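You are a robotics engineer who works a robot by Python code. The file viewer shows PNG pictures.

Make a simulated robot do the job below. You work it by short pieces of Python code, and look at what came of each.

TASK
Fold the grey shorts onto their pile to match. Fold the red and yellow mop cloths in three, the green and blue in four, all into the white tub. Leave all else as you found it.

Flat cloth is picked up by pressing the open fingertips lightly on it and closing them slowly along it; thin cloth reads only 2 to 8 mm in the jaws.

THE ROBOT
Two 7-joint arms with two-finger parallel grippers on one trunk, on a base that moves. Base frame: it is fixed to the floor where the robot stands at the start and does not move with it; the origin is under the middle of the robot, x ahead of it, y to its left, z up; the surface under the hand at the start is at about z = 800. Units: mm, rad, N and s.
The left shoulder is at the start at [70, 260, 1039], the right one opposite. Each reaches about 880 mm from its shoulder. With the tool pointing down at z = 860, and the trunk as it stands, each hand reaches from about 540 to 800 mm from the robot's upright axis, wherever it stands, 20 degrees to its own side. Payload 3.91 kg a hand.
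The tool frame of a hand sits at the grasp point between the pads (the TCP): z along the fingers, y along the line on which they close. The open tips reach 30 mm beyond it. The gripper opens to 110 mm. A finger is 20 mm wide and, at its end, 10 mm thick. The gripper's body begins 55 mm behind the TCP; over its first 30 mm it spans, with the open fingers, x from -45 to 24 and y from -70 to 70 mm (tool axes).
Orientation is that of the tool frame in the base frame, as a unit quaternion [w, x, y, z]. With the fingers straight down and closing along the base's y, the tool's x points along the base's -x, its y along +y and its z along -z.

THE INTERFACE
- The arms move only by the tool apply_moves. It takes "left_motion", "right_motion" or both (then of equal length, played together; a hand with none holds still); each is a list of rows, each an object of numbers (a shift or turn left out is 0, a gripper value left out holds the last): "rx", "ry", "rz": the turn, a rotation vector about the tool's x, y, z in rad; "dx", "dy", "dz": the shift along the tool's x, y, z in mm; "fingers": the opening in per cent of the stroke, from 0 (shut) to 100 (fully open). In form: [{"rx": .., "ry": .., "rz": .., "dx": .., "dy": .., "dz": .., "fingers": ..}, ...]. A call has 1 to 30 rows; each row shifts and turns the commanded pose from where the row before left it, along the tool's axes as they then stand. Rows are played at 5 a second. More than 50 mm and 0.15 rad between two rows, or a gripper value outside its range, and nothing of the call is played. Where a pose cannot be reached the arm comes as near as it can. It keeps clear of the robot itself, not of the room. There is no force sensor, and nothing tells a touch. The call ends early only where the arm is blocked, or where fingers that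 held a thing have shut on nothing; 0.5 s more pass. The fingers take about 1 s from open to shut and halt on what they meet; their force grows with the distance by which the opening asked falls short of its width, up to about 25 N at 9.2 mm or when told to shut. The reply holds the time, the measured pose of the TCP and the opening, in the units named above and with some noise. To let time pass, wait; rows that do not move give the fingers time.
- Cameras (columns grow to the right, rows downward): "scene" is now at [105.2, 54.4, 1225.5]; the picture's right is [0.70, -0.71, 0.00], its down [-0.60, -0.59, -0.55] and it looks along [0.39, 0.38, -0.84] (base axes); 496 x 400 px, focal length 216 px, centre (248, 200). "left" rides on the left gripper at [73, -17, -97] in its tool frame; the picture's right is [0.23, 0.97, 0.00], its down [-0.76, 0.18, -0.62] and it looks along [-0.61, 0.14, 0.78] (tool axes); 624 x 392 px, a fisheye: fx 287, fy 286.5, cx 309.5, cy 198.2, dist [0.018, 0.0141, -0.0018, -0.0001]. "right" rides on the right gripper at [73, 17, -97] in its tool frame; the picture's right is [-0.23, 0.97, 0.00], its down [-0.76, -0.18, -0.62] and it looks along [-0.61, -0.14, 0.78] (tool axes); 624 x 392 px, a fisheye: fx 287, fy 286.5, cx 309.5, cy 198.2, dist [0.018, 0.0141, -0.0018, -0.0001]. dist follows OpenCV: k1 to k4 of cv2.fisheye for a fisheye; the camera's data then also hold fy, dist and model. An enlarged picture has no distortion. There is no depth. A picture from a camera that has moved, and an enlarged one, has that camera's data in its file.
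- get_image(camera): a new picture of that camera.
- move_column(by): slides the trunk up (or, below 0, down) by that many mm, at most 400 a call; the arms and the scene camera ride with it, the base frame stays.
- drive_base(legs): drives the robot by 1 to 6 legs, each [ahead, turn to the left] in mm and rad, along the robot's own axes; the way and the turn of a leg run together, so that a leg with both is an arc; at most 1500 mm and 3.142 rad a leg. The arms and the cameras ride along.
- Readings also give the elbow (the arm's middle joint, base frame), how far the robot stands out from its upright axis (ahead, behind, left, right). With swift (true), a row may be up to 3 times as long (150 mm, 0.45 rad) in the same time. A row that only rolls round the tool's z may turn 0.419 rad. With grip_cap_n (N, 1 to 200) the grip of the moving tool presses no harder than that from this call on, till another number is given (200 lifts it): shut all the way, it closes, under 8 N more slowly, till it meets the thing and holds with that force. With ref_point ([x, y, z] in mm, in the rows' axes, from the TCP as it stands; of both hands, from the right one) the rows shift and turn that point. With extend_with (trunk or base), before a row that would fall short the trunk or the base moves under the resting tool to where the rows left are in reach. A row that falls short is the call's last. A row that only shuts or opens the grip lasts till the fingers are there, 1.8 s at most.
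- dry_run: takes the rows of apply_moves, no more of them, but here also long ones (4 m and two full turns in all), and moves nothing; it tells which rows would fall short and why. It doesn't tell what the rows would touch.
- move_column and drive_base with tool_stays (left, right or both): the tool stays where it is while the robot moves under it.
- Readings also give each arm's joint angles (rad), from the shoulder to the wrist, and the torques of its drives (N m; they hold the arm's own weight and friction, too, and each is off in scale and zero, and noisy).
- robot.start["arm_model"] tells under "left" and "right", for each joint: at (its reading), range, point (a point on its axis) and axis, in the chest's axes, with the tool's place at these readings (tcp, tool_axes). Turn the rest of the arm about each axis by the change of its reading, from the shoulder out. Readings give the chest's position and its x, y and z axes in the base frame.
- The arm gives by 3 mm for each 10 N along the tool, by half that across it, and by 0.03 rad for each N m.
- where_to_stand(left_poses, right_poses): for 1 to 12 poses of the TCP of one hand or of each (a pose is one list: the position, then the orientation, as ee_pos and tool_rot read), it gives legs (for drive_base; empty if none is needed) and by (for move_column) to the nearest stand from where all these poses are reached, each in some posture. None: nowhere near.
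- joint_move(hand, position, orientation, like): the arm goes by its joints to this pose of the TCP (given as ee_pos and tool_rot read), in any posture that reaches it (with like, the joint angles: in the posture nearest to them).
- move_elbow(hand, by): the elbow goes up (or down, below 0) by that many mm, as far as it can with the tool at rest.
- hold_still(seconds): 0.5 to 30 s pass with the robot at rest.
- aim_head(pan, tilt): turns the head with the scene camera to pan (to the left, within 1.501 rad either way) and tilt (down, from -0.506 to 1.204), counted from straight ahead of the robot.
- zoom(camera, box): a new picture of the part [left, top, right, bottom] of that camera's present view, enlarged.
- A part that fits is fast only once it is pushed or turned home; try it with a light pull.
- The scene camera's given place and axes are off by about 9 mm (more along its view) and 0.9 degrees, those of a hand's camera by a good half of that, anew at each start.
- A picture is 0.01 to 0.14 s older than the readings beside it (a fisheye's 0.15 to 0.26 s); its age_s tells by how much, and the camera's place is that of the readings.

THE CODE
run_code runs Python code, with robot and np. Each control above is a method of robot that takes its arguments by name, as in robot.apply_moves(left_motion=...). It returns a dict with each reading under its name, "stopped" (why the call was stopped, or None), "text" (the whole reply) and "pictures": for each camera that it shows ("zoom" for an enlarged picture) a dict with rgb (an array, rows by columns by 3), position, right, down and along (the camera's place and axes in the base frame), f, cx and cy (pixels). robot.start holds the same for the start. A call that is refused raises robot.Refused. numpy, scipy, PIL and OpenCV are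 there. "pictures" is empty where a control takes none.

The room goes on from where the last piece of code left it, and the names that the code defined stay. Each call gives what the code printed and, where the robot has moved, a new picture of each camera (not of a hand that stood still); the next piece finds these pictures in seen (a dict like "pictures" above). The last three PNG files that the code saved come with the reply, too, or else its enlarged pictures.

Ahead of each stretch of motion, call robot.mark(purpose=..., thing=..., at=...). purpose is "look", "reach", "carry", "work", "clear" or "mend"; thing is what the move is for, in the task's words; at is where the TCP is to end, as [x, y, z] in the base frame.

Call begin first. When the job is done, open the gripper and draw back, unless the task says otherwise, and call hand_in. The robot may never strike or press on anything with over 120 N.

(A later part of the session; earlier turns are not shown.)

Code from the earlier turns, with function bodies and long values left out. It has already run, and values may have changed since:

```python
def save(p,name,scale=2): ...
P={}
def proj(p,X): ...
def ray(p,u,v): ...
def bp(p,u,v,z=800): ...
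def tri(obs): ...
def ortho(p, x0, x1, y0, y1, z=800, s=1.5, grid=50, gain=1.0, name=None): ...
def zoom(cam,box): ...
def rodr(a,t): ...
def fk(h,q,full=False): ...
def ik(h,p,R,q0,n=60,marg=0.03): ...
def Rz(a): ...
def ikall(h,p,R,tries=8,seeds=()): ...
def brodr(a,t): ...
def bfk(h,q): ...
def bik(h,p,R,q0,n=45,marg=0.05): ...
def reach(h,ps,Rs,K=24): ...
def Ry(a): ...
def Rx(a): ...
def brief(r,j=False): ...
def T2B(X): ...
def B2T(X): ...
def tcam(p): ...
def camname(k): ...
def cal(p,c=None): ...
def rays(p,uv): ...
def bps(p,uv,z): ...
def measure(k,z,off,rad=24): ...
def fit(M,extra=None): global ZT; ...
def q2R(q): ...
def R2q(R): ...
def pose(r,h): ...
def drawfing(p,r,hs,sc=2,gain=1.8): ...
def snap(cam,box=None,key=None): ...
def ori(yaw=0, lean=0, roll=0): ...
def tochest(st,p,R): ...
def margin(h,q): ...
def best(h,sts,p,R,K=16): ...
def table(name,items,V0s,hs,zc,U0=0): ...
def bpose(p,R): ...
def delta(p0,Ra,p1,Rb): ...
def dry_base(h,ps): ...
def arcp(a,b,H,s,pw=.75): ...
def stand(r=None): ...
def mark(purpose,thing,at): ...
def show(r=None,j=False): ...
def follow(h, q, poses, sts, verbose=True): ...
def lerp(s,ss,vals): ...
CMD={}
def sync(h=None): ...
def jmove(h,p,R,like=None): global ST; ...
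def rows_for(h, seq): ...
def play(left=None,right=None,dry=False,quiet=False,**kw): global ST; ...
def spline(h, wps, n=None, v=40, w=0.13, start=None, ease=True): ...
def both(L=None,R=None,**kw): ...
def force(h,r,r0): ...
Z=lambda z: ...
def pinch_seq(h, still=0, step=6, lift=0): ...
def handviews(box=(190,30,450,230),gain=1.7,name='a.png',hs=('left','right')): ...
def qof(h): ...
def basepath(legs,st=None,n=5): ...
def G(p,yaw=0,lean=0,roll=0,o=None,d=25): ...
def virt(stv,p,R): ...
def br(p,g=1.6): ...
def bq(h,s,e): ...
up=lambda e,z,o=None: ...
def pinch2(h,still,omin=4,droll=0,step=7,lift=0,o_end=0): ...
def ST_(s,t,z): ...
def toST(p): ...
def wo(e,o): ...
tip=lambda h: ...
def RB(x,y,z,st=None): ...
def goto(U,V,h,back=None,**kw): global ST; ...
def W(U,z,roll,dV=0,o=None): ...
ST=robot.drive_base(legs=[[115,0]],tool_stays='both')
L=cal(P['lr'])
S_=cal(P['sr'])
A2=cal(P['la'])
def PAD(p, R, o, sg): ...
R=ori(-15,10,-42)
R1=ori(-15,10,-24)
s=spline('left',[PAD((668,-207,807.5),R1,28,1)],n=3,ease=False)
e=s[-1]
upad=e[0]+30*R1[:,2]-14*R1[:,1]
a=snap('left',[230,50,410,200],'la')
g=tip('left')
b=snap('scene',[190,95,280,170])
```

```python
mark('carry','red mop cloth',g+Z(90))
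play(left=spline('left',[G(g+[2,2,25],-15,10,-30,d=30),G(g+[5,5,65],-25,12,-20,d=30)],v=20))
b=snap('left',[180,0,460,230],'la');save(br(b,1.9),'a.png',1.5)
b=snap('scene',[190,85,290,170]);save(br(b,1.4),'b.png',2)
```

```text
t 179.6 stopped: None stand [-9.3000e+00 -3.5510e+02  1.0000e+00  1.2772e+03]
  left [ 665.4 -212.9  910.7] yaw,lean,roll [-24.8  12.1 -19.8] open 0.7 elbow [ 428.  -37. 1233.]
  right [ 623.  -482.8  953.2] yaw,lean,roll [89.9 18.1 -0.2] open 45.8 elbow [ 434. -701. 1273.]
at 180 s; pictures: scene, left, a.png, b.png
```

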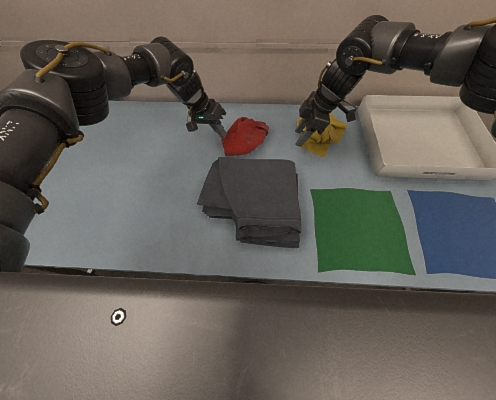

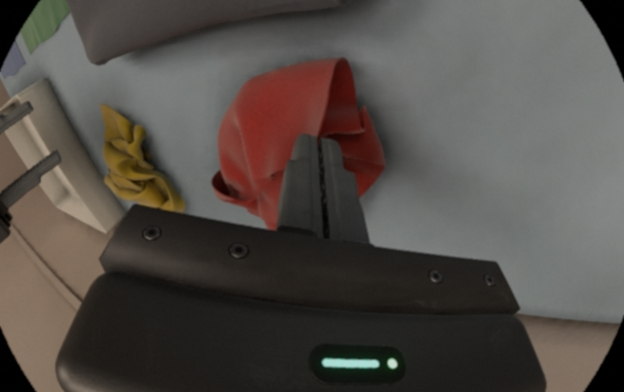

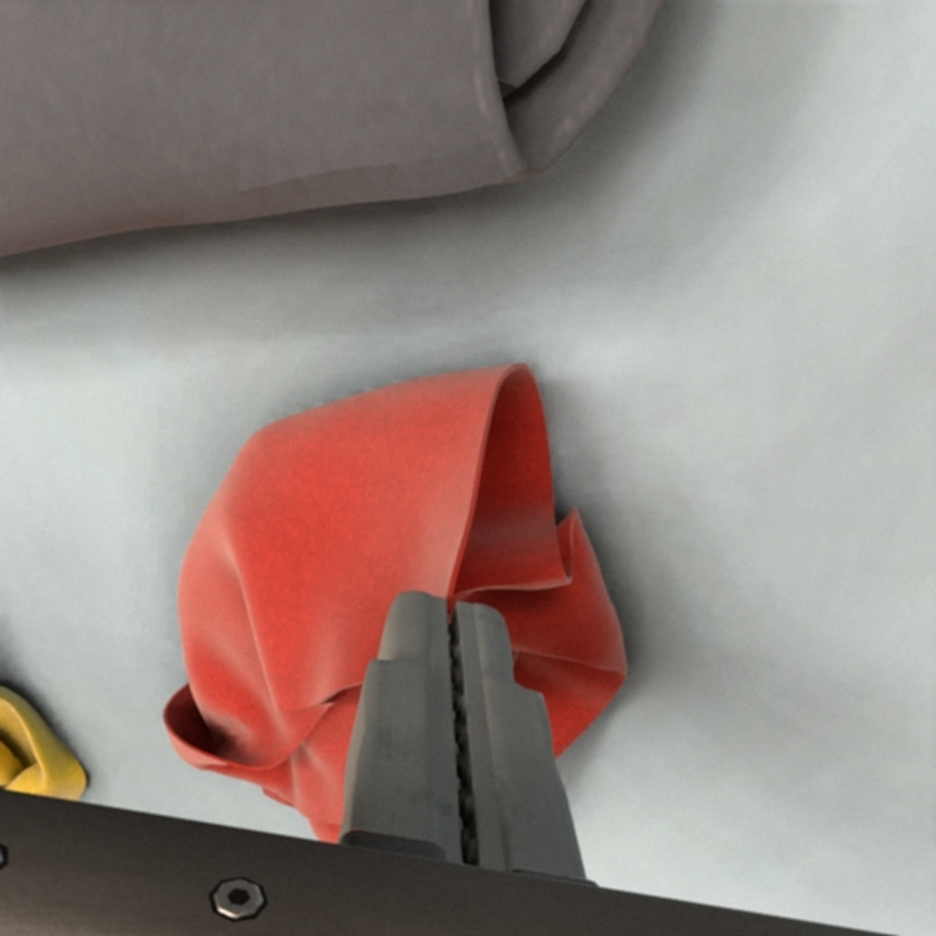

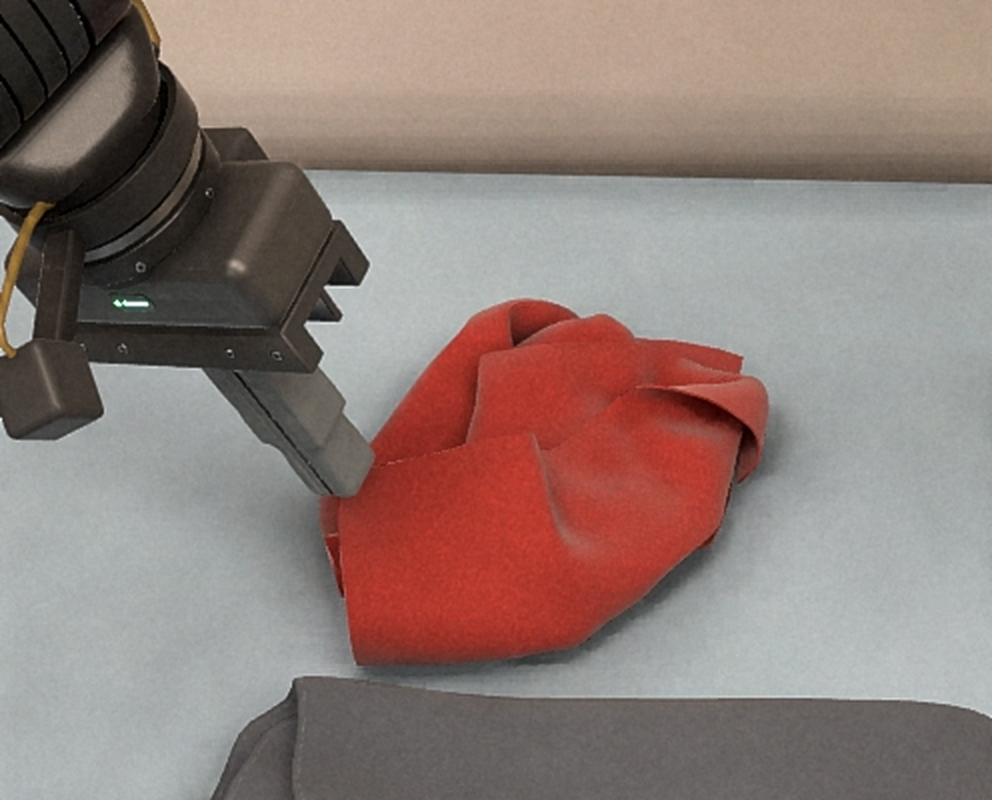

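```python
s=spline('left',[G((665,-215,980),-45,14,-8,d=30),G((630,-160,1095),-70,14,0,d=30)],v=30)
sr=spline('right',[G((520,-560,985),70,25,0,45,d=30)],n=len(s))
if play(left=s,right=sr,dry=True):
    play(left=s,right=sr,quiet=True)
    ST=robot.move_column(by=135);sync();show(j=True)
    b=snap('scene',[100,60,330,280]);save(br(b,1.4),'b.png',2)
```

```text
dry: every row is in reach
t 185.0 stopped: None stand [-8.6000e+00 -3.5510e+02  1.0000e+00  1.4104e+03]
  left [ 628.  -152.8 1257.6] yaw,lean,roll [-69.9  14.2  -0.1] open 0.7 elbow [ 386.   23. 1556.]
     q [2.032, 0.365, -2.169, 1.353, -0.97, 0.565, 1.417] tau [25.31, -1.46, 7.53, -3.84, 0.47, 0.11, -0.03]
  right [ 517.1 -571.5 1146.1] yaw,lean,roll [70. 25. -0.] open 45.8 elbow [ 346. -869. 1420.]
     q [1.625, 0.836, -1.74, 1.936, -1.004, 0.033, 1.466] tau [20.36, -0.46, 7.75, 0.85, 0.76, 0.11, -0.09]
at 186 s; pictures: scene, right, left, b.png
```

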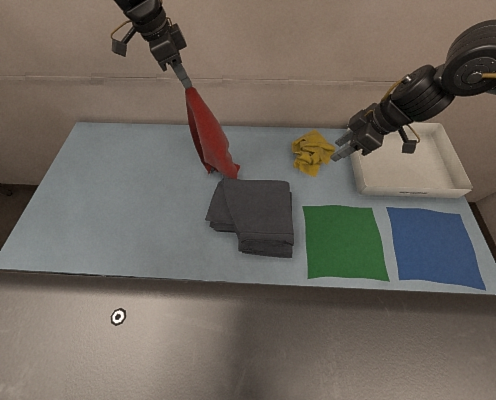

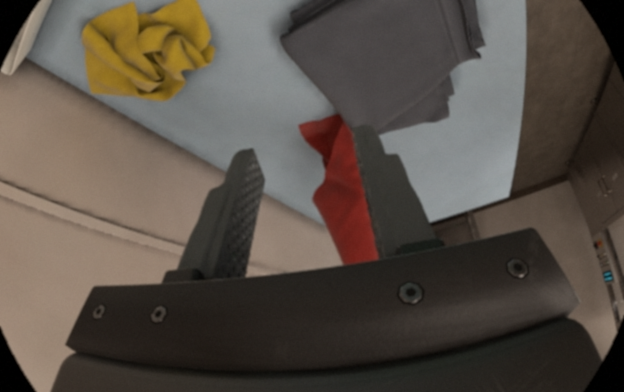

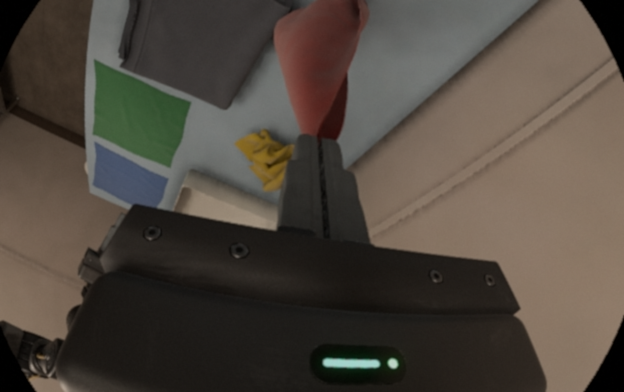

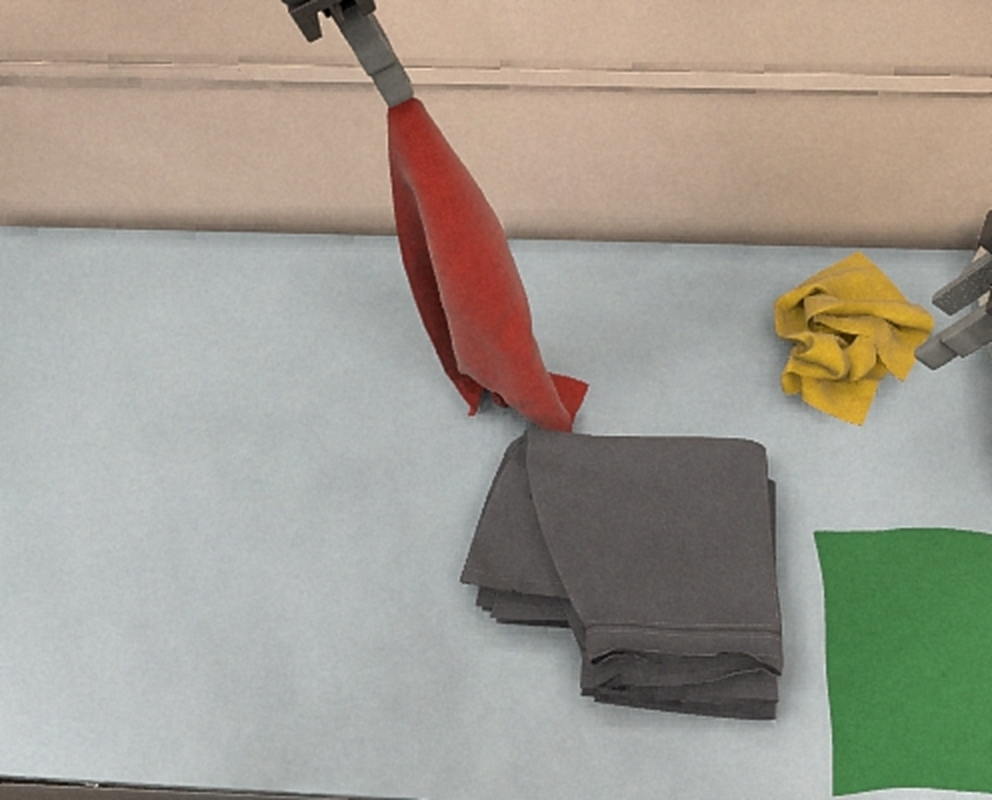

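```python
b=snap('scene',[180,125,260,190],'sa');save(br(b,1.4),'b.png',2)
a=snap('right',[270,90,410,270],'ra');save(br(a,1.6),'a.png',1.5)
c=snap('left',[230,0,410,160],'la');save(br(c,1.6),'c.png',1.5)
```

```text
at 193 s; pictures: b.png, a.png, c.png
```

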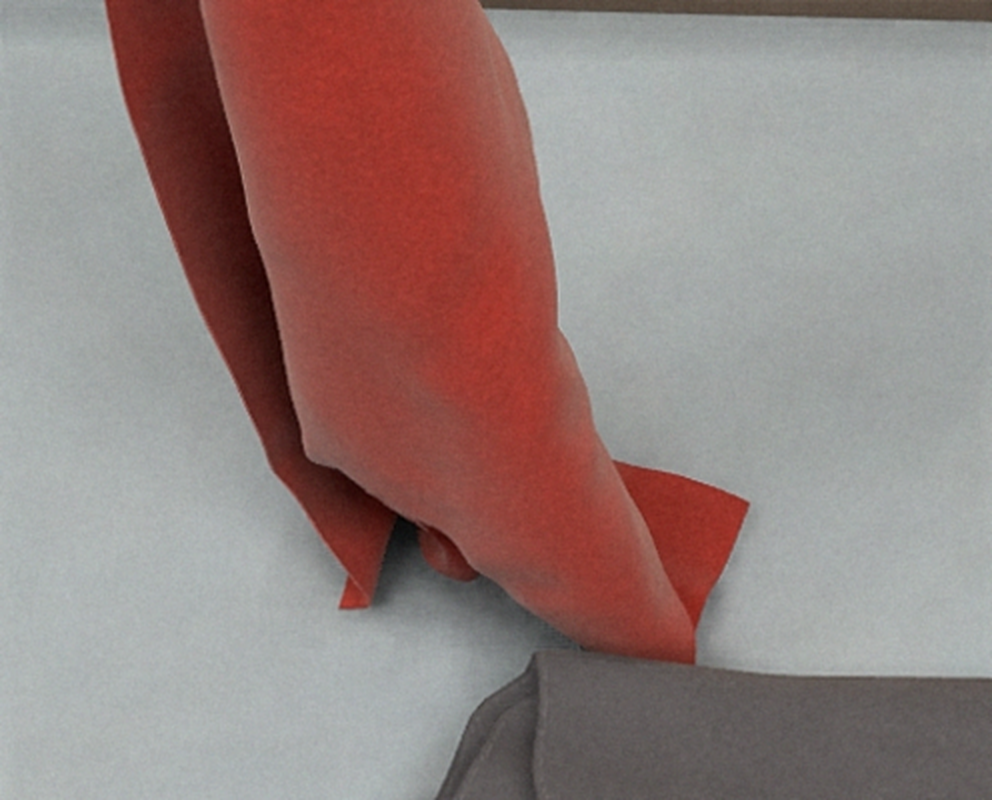

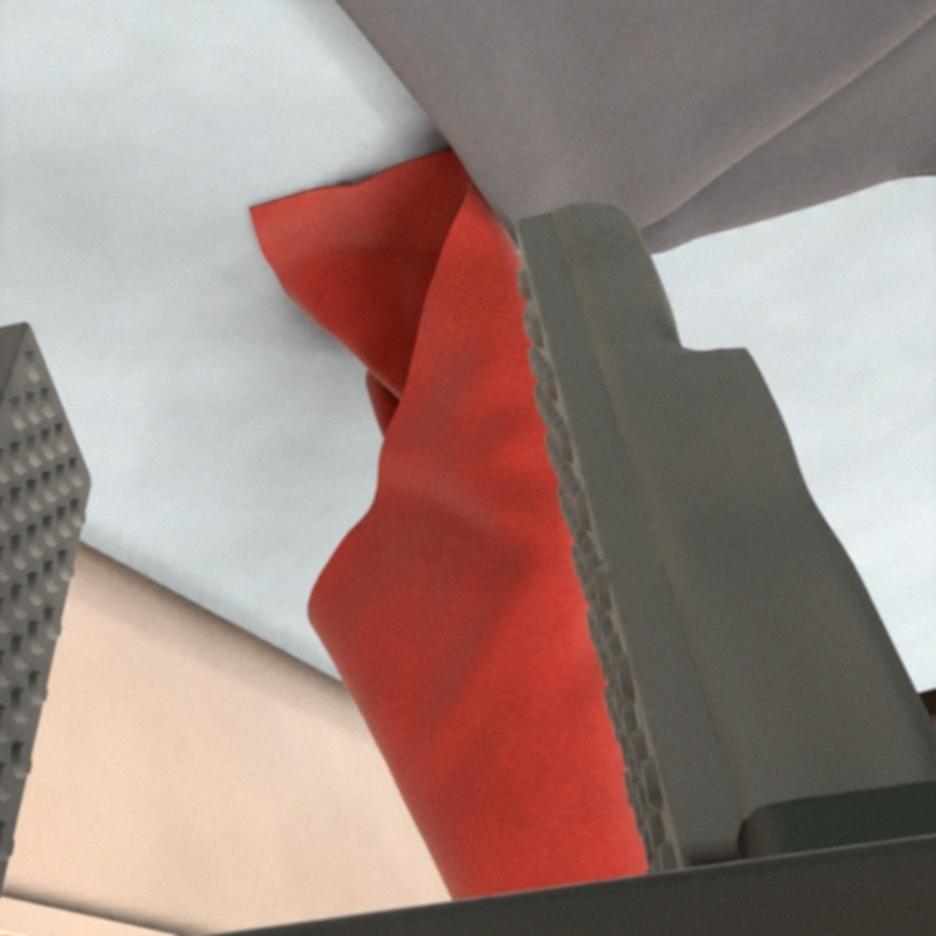

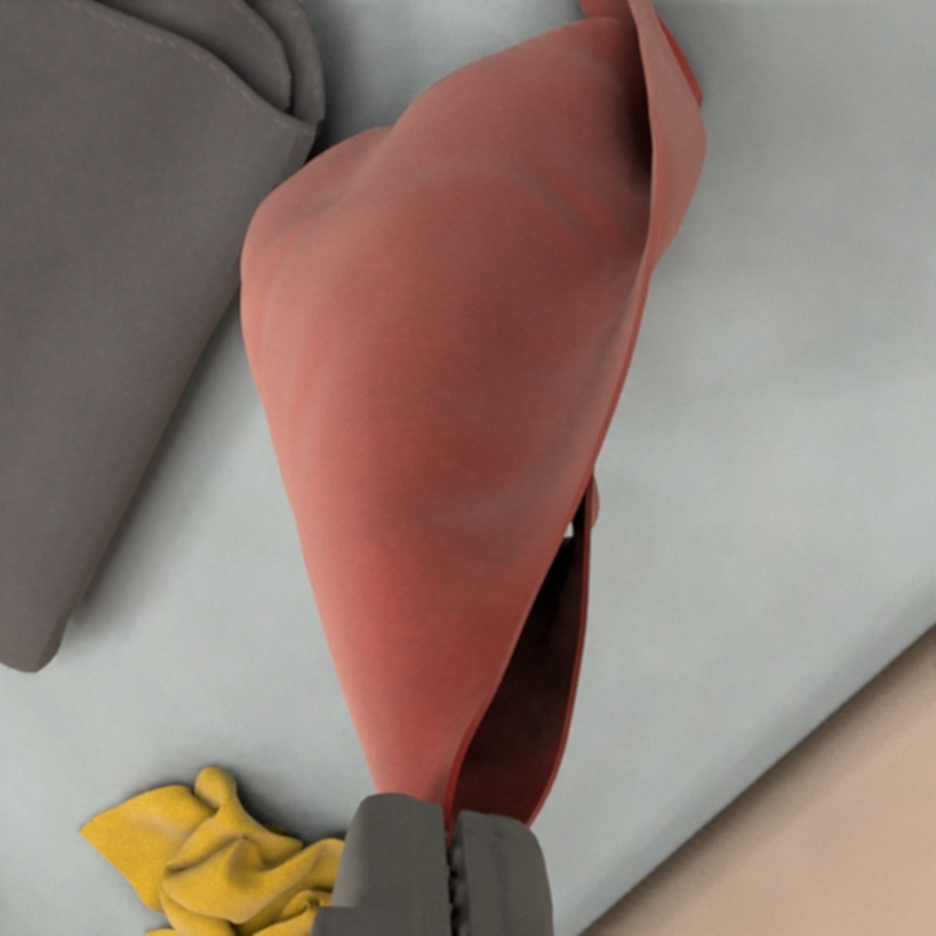

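```python
c=snap('left',[250,-0,400,60],'la');save(br(c,1.9),'c.png',1.5)
b=snap('scene',[175,80,260,190],'sa');save(br(b,1.5),'b.png',2)
print(c['rgb'].shape)
```

```text
(624, 624, 3)
at 199 s; pictures: c.png, b.png
```

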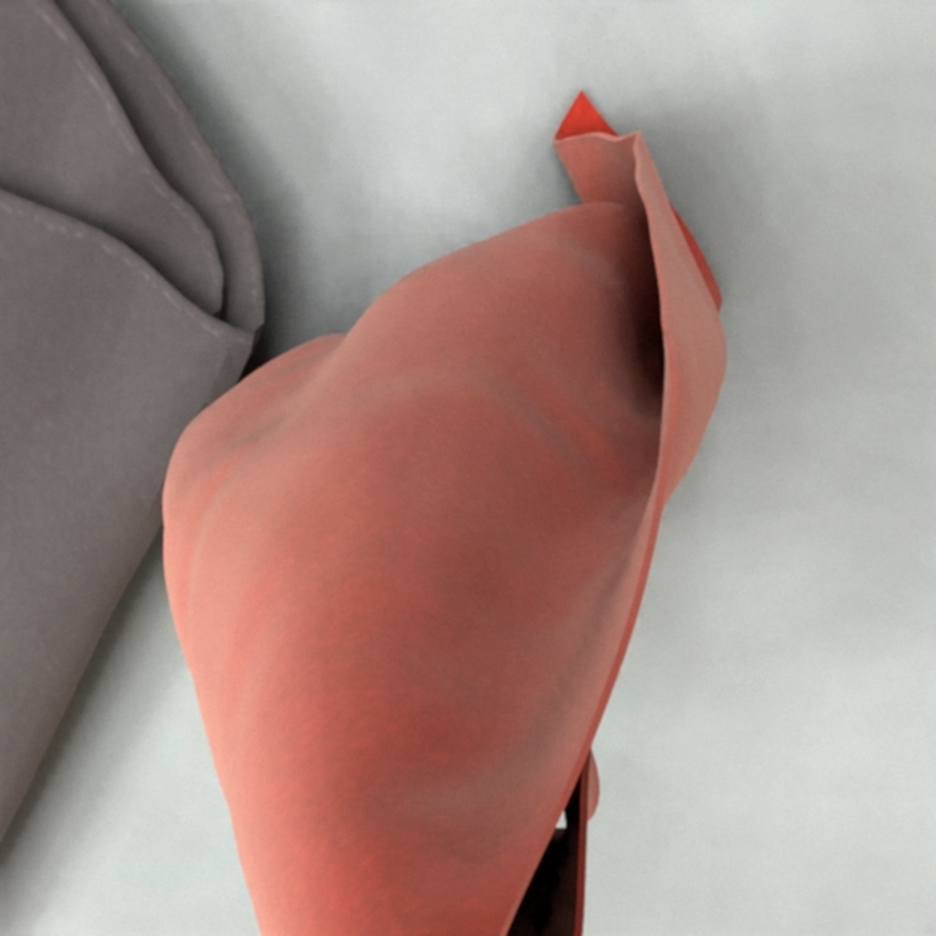

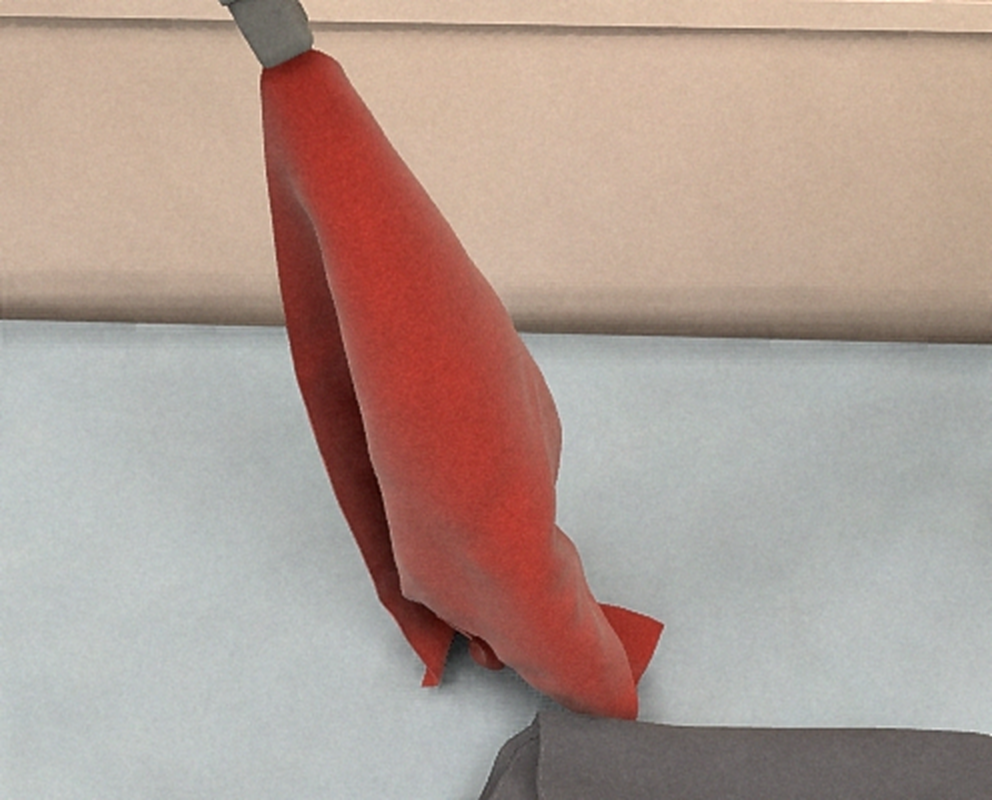

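```python
L=cal(P['la']);S_=cal(P['sa']);A=tip('left')
B,e=tri([(L,638/1.5,133/1.5),(S_,404/2,597/2)]);print('B',B,e,np.linalg.norm(B-A))
Dd,e=tri([(L,582/1.5,91/1.5),(S_,422/2,687/2)]);print('D',Dd,e,np.linalg.norm(Dd-A))
print('k',tri([(L,556/1.5,141/1.5),(S_,436/2,611/2)]))
print('C',bp(S_,664/2,625/2,801),A)
```

```text
B [ 657.19554619 -119.81402414  857.82865298] [array([-1.9, 23.1]), array([-4.7,  2.9])] 373.7852894224208
D [ 646.45722464 -123.68826632  787.74821521] [array([-0.1,  1.7]), array([-0.3,  0.2])] 442.5260641766615
k (array([ 644.28073094, -136.22281803,  858.7198063 ]), [array([-2.7, 40.5]), array([-8.5,  5.1])])
C [ 691.06972521 -270.08917033  801.        ] [ 630.46798534 -159.73097232 1228.51412252]
at 199 s; pictures: none, as the robot has not moved
```

```python
def epi(pa,uv,pb,zs): 
    for z in zs:
        X=bp(pa,*uv,z);print(z,np.round(X),np.round(proj(pb,X)*2),round(float(np.linalg.norm(X-A))))
epi(L,(638/1.5,133/1.5),S_,range(1020,819,-40));print()
epi(L,(556/1.5,141/1.5),S_,range(1020,819,-40))
```

```text
1020 [ 628.  -99. 1020.] [273. 442.] 217
980 [ 634. -103.  980.] [305. 489.] 255
940 [ 640. -107.  940.] [334. 531.] 293
900 [ 647. -111.  900.] [360. 570.] 333
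860 [ 653. -114.  860.] [383. 606.] 372
820 [ 659. -118.  820.] [405. 638.] 412

1020 [ 617. -107. 1020.] [286. 459.] 215
980 [ 622. -112.  980.] [319. 507.] 253
940 [ 628. -117.  940.] [348. 551.] 292
900 [ 633. -122.  900.] [375. 592.] 331
860 [ 638. -127.  860.] [400. 628.] 370
820 [ 643. -131.  820.] [423. 662.] 410
at 199 s; pictures: none, as the robot has not moved
```

```python
s=spline('left',[G((635,-110,1310),-70,22,3,d=30),G((570,-85,1385),-70,32,8,d=30),G((490,-95,1405),-70,38,10,d=30)],v=28)
if play(left=s,dry=True):
    mark('carry','red mop cloth',(400,340,1425))
    play(left=s);show(j=True)
    goto(-100,70,0,back=False)
    ST=robot.aim_head(pan=0.1,tilt=0.8)
    b=snap('scene');save(br(b,1.3),'b.png',2)
```

```text
dry: every row is in reach
t 207.0 stopped: None stand [-9.6000e+00 -3.5480e+02  1.0000e+00  1.4109e+03]
  left [ 478.6  -79.1 1429.9] yaw,lean,roll [-69.9  37.8  10. ] open 0.7 elbow [ 204.  215. 1575.]
  right [ 516.3 -571.3 1147. ] yaw,lean,roll [70. 25. -0.] open 45.8 elbow [ 346. -869. 1421.]
t 207.0 stopped: None stand [-9.6000e+00 -3.5480e+02  1.0000e+00  1.4109e+03]
  left [ 478.6  -79.1 1429.9] yaw,lean,roll [-69.9  37.8  10. ] open 0.7 elbow [ 204.  215. 1575.]
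     q [2.438, 1.014, -1.95, 2.033, -0.953, 0.497, 1.567] tau [13.67, -9.79, 8.4, -3.89, 1.37, -0.19, -0.02]
  right [ 516.3 -571.3 1147. ] yaw,lean,roll [70. 25. -0.] open 45.8 elbow [ 346. -869. 1421.]
     q [1.625, 0.838, -1.74, 1.936, -1.004, 0.033, 1.466] tau [20.02, -1.23, 7.49, 0.69, 0.84, 0.0, -0.11]
legs [[0.0, 1.76], [434.3, 0.0], [0.0, -1.78]]
t 218.7 stopped: None stand [-8.9400e+01  6.1100e+01 -1.4000e+00  1.4109e+03]
  left [ 409.4  315.6 1430.2] yaw,lean,roll [-72.4  37.7  10.1] open 0.7 elbow [ 148.  620. 1575.]
  right [ 426.7 -177.4 1146.9] yaw,lean,roll [67.6 25.   0. ] open 45.8 elbow [ 244. -469. 1420.]
at 221 s; pictures: scene, right, left, b.png
```

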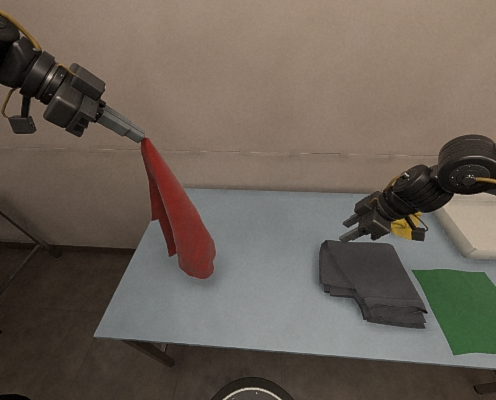

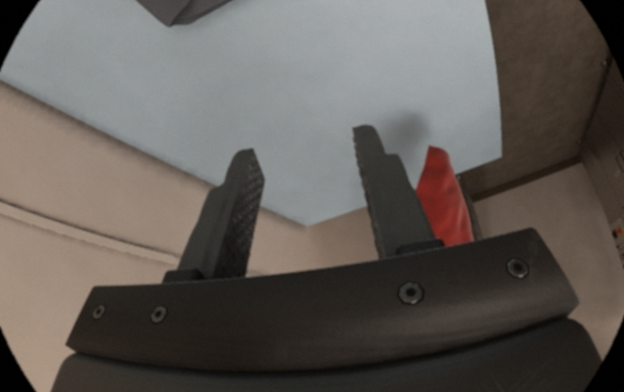

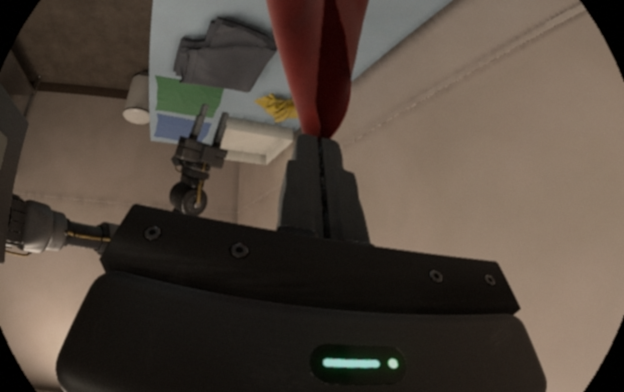

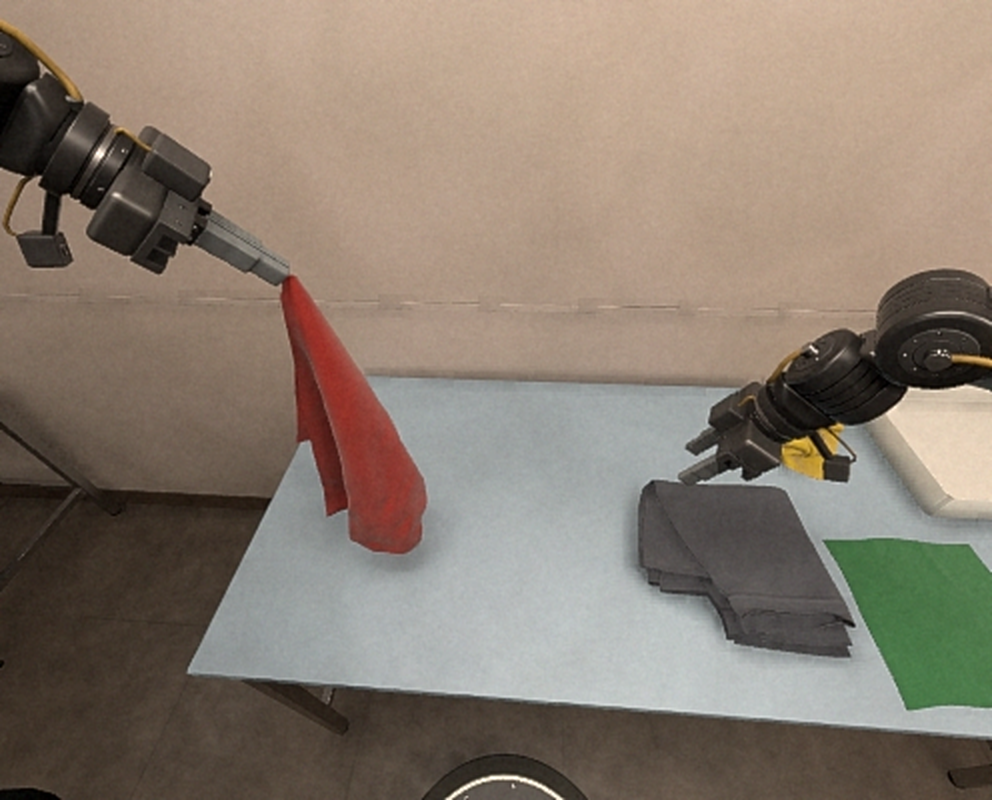

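```python
import inspect
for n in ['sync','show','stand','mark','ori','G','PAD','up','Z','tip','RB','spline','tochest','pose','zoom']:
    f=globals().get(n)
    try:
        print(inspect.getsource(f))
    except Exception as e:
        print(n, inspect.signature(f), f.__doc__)
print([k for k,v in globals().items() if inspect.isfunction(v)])
show(j=True)
```

```text
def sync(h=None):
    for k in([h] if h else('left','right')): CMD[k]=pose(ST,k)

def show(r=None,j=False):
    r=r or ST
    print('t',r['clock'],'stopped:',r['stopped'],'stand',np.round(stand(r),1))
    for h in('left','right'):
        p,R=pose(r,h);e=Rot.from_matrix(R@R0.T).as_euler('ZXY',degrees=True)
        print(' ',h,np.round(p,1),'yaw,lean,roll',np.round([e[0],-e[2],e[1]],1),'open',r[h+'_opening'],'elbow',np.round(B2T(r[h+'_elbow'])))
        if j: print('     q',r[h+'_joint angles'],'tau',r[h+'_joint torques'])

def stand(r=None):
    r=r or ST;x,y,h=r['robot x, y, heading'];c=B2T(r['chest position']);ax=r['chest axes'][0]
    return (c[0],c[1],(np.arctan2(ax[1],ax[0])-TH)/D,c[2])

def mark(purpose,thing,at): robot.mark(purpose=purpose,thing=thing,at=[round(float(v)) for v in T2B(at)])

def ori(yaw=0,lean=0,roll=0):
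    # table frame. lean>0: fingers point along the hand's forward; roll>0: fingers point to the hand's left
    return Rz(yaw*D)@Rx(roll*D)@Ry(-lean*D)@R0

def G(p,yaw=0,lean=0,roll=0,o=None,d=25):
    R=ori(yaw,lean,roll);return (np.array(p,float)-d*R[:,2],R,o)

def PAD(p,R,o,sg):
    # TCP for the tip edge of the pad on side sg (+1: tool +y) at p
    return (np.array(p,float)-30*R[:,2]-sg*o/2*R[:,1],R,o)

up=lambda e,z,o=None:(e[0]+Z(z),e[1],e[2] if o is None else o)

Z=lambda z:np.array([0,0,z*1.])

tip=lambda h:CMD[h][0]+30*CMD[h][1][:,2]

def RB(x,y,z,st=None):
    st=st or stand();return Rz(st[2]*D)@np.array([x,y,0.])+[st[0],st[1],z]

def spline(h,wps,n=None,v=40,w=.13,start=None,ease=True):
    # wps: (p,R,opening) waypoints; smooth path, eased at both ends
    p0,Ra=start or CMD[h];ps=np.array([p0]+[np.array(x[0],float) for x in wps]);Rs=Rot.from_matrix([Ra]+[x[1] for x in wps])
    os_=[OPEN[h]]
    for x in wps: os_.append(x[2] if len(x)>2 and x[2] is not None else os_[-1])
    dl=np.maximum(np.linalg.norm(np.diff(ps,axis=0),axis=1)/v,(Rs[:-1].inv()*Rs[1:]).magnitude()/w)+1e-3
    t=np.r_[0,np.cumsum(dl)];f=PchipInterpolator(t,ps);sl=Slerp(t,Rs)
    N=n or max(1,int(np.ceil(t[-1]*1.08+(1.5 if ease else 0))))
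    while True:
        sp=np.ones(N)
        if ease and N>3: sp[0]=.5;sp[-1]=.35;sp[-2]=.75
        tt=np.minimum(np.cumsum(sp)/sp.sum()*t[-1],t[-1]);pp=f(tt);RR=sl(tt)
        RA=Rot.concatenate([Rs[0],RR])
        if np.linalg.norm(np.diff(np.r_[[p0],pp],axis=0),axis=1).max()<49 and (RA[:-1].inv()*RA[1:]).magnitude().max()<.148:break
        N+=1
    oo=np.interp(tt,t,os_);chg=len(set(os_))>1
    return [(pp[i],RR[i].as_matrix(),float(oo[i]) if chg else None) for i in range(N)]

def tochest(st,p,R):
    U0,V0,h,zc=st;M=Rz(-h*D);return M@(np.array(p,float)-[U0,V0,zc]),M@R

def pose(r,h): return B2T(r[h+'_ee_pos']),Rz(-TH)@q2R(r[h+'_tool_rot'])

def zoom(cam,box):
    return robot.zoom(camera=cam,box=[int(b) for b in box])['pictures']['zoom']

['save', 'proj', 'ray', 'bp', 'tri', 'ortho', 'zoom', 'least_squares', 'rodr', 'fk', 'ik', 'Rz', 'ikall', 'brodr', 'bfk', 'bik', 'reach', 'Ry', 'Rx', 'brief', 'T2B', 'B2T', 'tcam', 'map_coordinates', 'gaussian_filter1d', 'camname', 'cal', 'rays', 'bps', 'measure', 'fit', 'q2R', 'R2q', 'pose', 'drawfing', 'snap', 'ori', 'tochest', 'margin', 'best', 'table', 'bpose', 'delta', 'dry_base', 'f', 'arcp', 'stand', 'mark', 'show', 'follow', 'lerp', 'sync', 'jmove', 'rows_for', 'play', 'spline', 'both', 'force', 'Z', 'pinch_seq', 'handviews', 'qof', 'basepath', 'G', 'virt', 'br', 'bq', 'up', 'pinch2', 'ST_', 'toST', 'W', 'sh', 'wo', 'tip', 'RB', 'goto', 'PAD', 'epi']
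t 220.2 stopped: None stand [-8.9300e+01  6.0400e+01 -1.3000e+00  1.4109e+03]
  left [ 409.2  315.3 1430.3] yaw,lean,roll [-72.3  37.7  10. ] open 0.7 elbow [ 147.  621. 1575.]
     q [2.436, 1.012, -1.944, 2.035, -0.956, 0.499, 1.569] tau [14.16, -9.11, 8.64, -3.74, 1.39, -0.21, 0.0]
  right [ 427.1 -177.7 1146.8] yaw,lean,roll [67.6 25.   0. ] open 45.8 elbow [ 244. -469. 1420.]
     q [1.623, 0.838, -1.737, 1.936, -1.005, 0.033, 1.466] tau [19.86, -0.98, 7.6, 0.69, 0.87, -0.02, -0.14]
at 221 s; pictures: none, as the robot has not moved
```

```python
a=snap('scene',None,'s0');b=snap('right',None,'r0');c=snap('left',None,'l0')
save(br(a,1.3),'a.png',2);save(br(b,1.4),'b.png',1.6);save(br(c,1.4),'c.png',1.6)
```

```text
at 227 s; pictures: a.png, b.png, c.png
```

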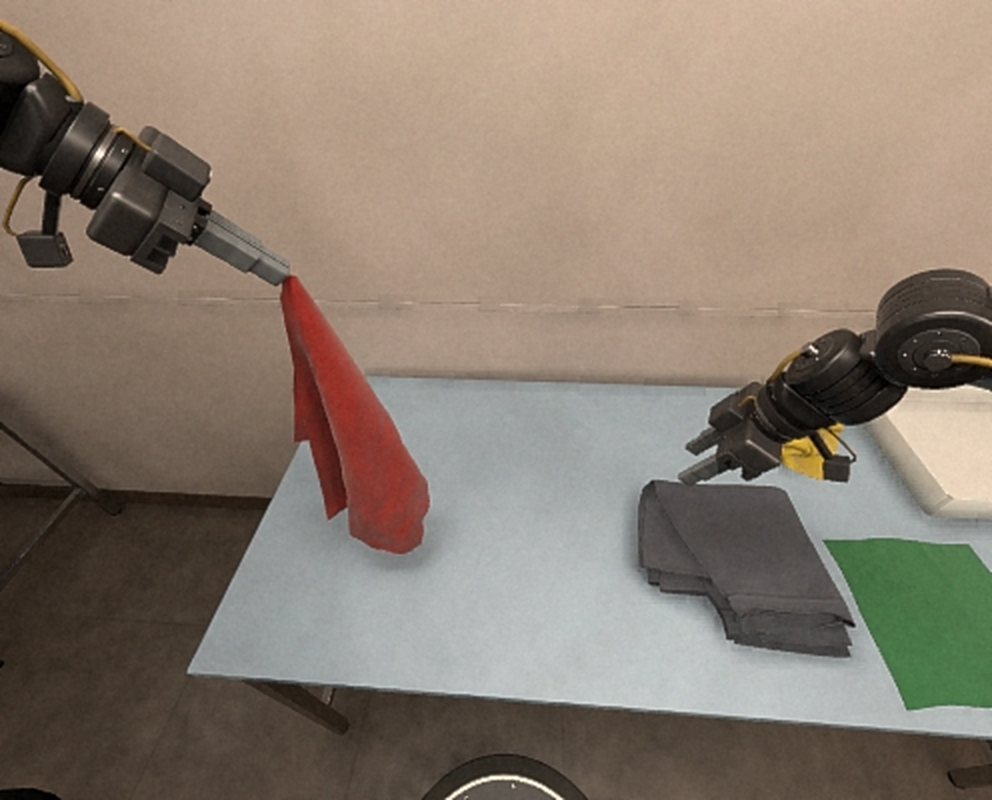

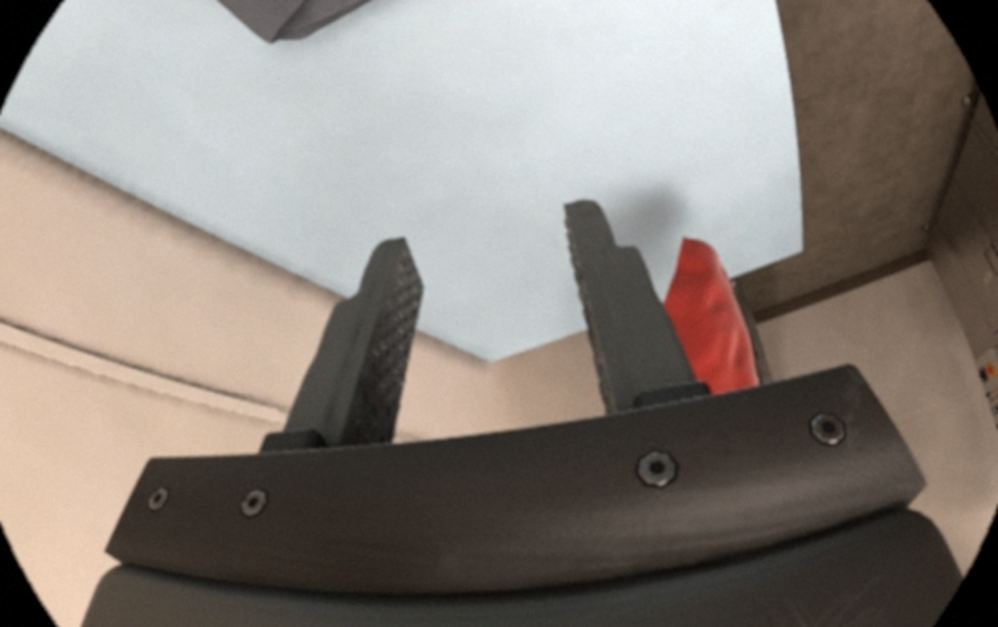

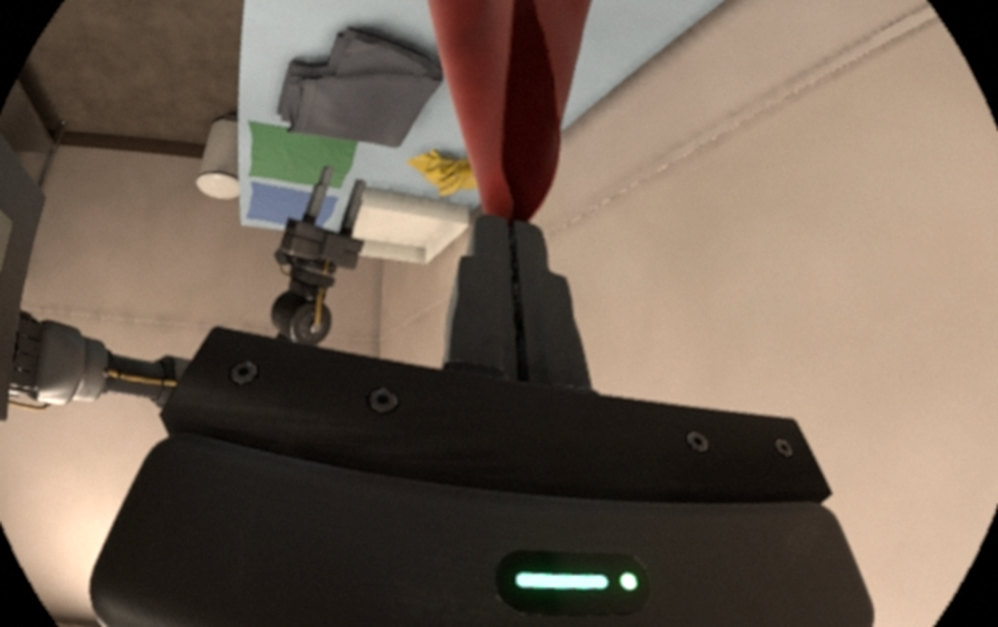

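```python
a=snap('scene',(110,130,250,290),'s1');c=snap('left',(220,0,420,150),'l1')
save(br(a,1.5),'a.png',2);save(br(c,1.8),'c.png',1.3)
for k in('s1','l1'):print({x:(P[k][x].shape if x=='rgb' else P[k][x]) for x in P[k]})
print(robot.start['arm_model']['left'])
```

```text
{'position': array([  29.4,   77.5, 1614.1]), 'right': array([ 0.3532, -0.9355,  0.    ]), 'down': array([-0.6712, -0.2534, -0.6966]), 'along': array([ 0.6517,  0.2461, -0.7174]), 'f': 540.8, 'cx': 418.0, 'cy': 175.0, 'age_s': 0.108, 'rgb': (400, 496, 3), 'cam': 'scene'}
{'position': array([ 221.3,  502.8, 1458.8]), 'right': array([0.7138, 0.6996, 0.0328]), 'down': array([ 0.1301, -0.1784,  0.9753]), 'along': array([ 0.6882, -0.692 , -0.2184]), 'f': 723.6, 'cx': 275.9, 'cy': 685.6, 'age_s': 0.167, 'rgb': (624, 624, 3), 'cam': 'left'}
{'at': [-0.1302, 2.26718, 0.31032, 2.24292, -1.18281, 0.59236, 2.52026], 'range': [[-1.15192, 2.96706], [-0.40143, 2.56563], [-2.56563, 2.56563], [0.03491, 2.51327], [-1.46608, 1.46608], [-2.00713, 2.00713], [-3.00197, 3.00197]], 'point': [[69.9, 187.6, 0.1], [69.9, 259.9, 0.1], [79.3, 347.0, 72.4], [131.6, 544.1, 244.3], [317.4, 412.5, 189.6], [353.1, 437.9, 125.7], [353.6, 438.1, 70.7]], 'axis': [[0.0, -1.0, -0.0002], [0.9916, 0.0, -0.1297], [-0.0832, -0.767, -0.6362], [0.208, 0.611, -0.7638], [-0.6719, -0.4783, -0.5655], [-0.5794, 0.8151, -0.001], [-0.0077, -0.0042, 1.0]], 'slides': [False, False, False, False, False, False, False], 'tcp': [354.6, 438.7, -64.3], 'tool_axes': [[-1.0, 0.0035, -0.0077], [0.0035, 1.0, 0.0043], [0.0077, 0.0042, -1.0]]}
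at 232 s; pictures: a.png, c.png
```

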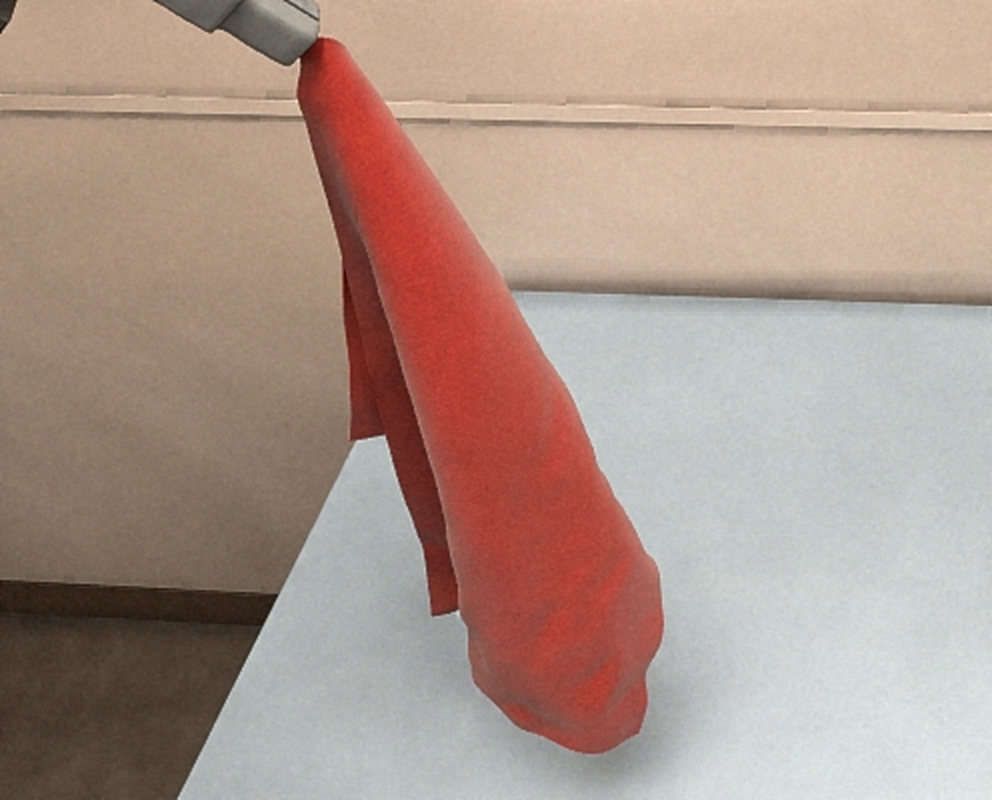

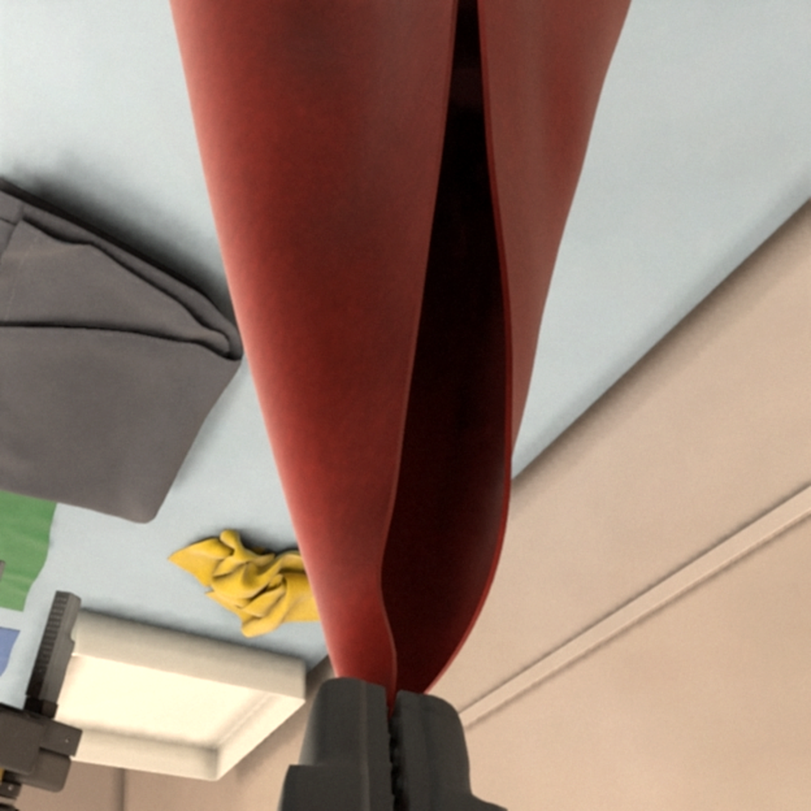

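```python
st=stand();print(st)
s1=cal(P['s1']);l1=cal(P['l1'])
Atip=tip('left');print('A',Atip)
# far edge plane from left cam
for nm,(e1,e2),(u,v) in[('B',((483/1.3,20/1.3),(500/1.3,250/1.3)),(352/2,440/2)),('D',((455/1.3,20/1.3),(415/1.3,330/1.3)),(431/2,615/2))]:
    n=np.cross(ray(l1,*e1),ray(l1,*e2));d=ray(s1,u,v);t=((l1['position']-s1['position'])@n)/(d@n);X=s1['position']+t*d
    print(nm,X,np.linalg.norm(X-Atip))
    for t in range(560,900,40):
        X=s1['position']+t*d;print('   ',np.round(X),round(np.linalg.norm(X-Atip)))
q0=qof('left')
for x,y in[(420,60),(480,60),(540,60),(480,120),(480,0)]:
  for yaw,lean,roll in[(-130,0,-10),(-150,0,-10),(-150,-15,-15),(-170,0,-15),(-120,-20,-15)]:
    e=G(RB(x,y,1365),yaw,lean,roll,d=30);print(x,y,yaw,lean,roll,bq('left',st,e))
```

```text
(np.float64(-89.33528732542946), np.float64(60.35177245518945), np.float64(-1.336985156361668), np.float64(1410.9))
A [ 418.85740654  299.41272798 1406.82346855]
B [ 407.13976501  355.72676471 1170.60631513] 243.11955377710774
    [ 364.  319. 1224.] 191
    [ 386.  338. 1197.] 216
    [ 408.  357. 1169.] 245
    [ 430.  375. 1142.] 276
    [ 452.  394. 1114.] 310
    [ 475.  413. 1086.] 344
    [ 497.  431. 1059.] 380
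    [ 519.  450. 1031.] 417
    [ 541.  469. 1003.] 454
D [450.14060834 402.14221333 916.88546798] 501.56876924513955
    [ 309.  279. 1164.] 267
    [ 327.  295. 1132.] 289
    [ 346.  311. 1100.] 315
    [ 364.  327. 1069.] 344
    [ 382.  343. 1037.] 375
    [ 400.  359. 1005.] 407
    [418. 374. 973.] 441
    [437. 390. 941.] 475
    [455. 406. 909.] 510
420 60 -130 0 -10 (0.21, [2.42, 0.05, -1.93, 1.74, -1.25, 0.93, 0.93])
420 60 -150 0 -10 (0.13, [2.4, 0.04, -1.89, 1.74, -1.33, 0.88, 0.57])
420 60 -150 -15 -15 (0.08, [2.5, -0.12, -1.92, 1.78, -1.39, 0.8, 0.59])
420 60 -170 0 -15 (0.1, [2.45, -0.06, -1.94, 1.72, -1.36, 0.89, 0.2])
420 60 -120 -20 -15 (-1.0, [-1.13, 2.55, 0.75, 2.49, 1.45, -1.99, -1.51])
480 60 -130 0 -10 (-1.0, [-1.09, 2.55, 1.73, 2.13, -1.45, 0.53, 1.03])
480 60 -150 0 -10 (-1.0, [-0.87, 2.26, 0.51, 2.49, 1.45, -1.99, 2.98])
480 60 -150 -15 -15 (-1.0, [2.0, 0.31, -2.55, 2.49, 1.45, -1.99, -1.63])
480 60 -170 0 -15 (-1.0, [1.76, 0.6, -2.19, 2.49, 1.45, -1.99, -2.37])
480 60 -120 -20 -15 (-1.0, [1.19, -0.18, -0.61, 1.14, 0.09, -1.99, -1.72])
540 60 -130 0 -10 (-1.0, [-1.11, 2.55, 1.68, 2.01, -1.45, 0.45, 0.88])
540 60 -150 0 -10 (-1.0, [-1.13, 2.55, 0.72, 2.49, 1.45, -1.99, -1.82])
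540 60 -150 -15 -15 (-1.0, [1.74, -0.18, -0.6, 0.19, 0.7, -1.99, 2.67])
540 60 -170 0 -15 (-1.0, [2.34, -0.18, -2.2, 1.24, -1.45, 0.92, -0.26])
540 60 -120 -20 -15 (-1.0, [-1.01, 2.55, 1.58, 2.21, -1.45, 0.31, 1.11])
480 120 -130 0 -10 (-1.0, [2.37, 0.11, -2.05, 1.57, -1.41, 0.9, 0.59])
480 120 -150 0 -10 (-1.0, [2.36, 0.1, -2.01, 1.59, -1.45, 0.84, 0.26])
480 120 -150 -15 -15 (-1.0, [0.93, 0.27, -0.6, 1.75, 0.69, -1.99, 2.98])
480 120 -170 0 -15 (-1.0, [1.89, -0.18, -0.12, 0.05, 0.01, -1.99, 2.98])
480 120 -120 -20 -15 (-1.0, [2.48, -0.18, -2.28, 1.55, -1.37, 0.95, 0.7])
480 0 -130 0 -10 (-1.0, [0.98, -0.18, -0.61, 1.47, 0.38, -1.99, -1.96])
480 0 -150 0 -10 (-1.0, [0.31, -0.18, 0.52, 2.49, -0.64, -1.99, 2.98])
480 0 -150 -15 -15 (-1.0, [1.55, -0.18, -0.82, 0.28, 1.45, -1.99, 2.7])
480 0 -170 0 -15 (-1.0, [1.59, -0.18, -0.63, 0.28, 0.87, -1.99, 2.64])
480 0 -120 -20 -15 (-1.0, [1.91, -0.18, -0.19, 0.05, 0.26, -1.99, 2.98])
at 232 s; pictures: none, as the robot has not moved
```

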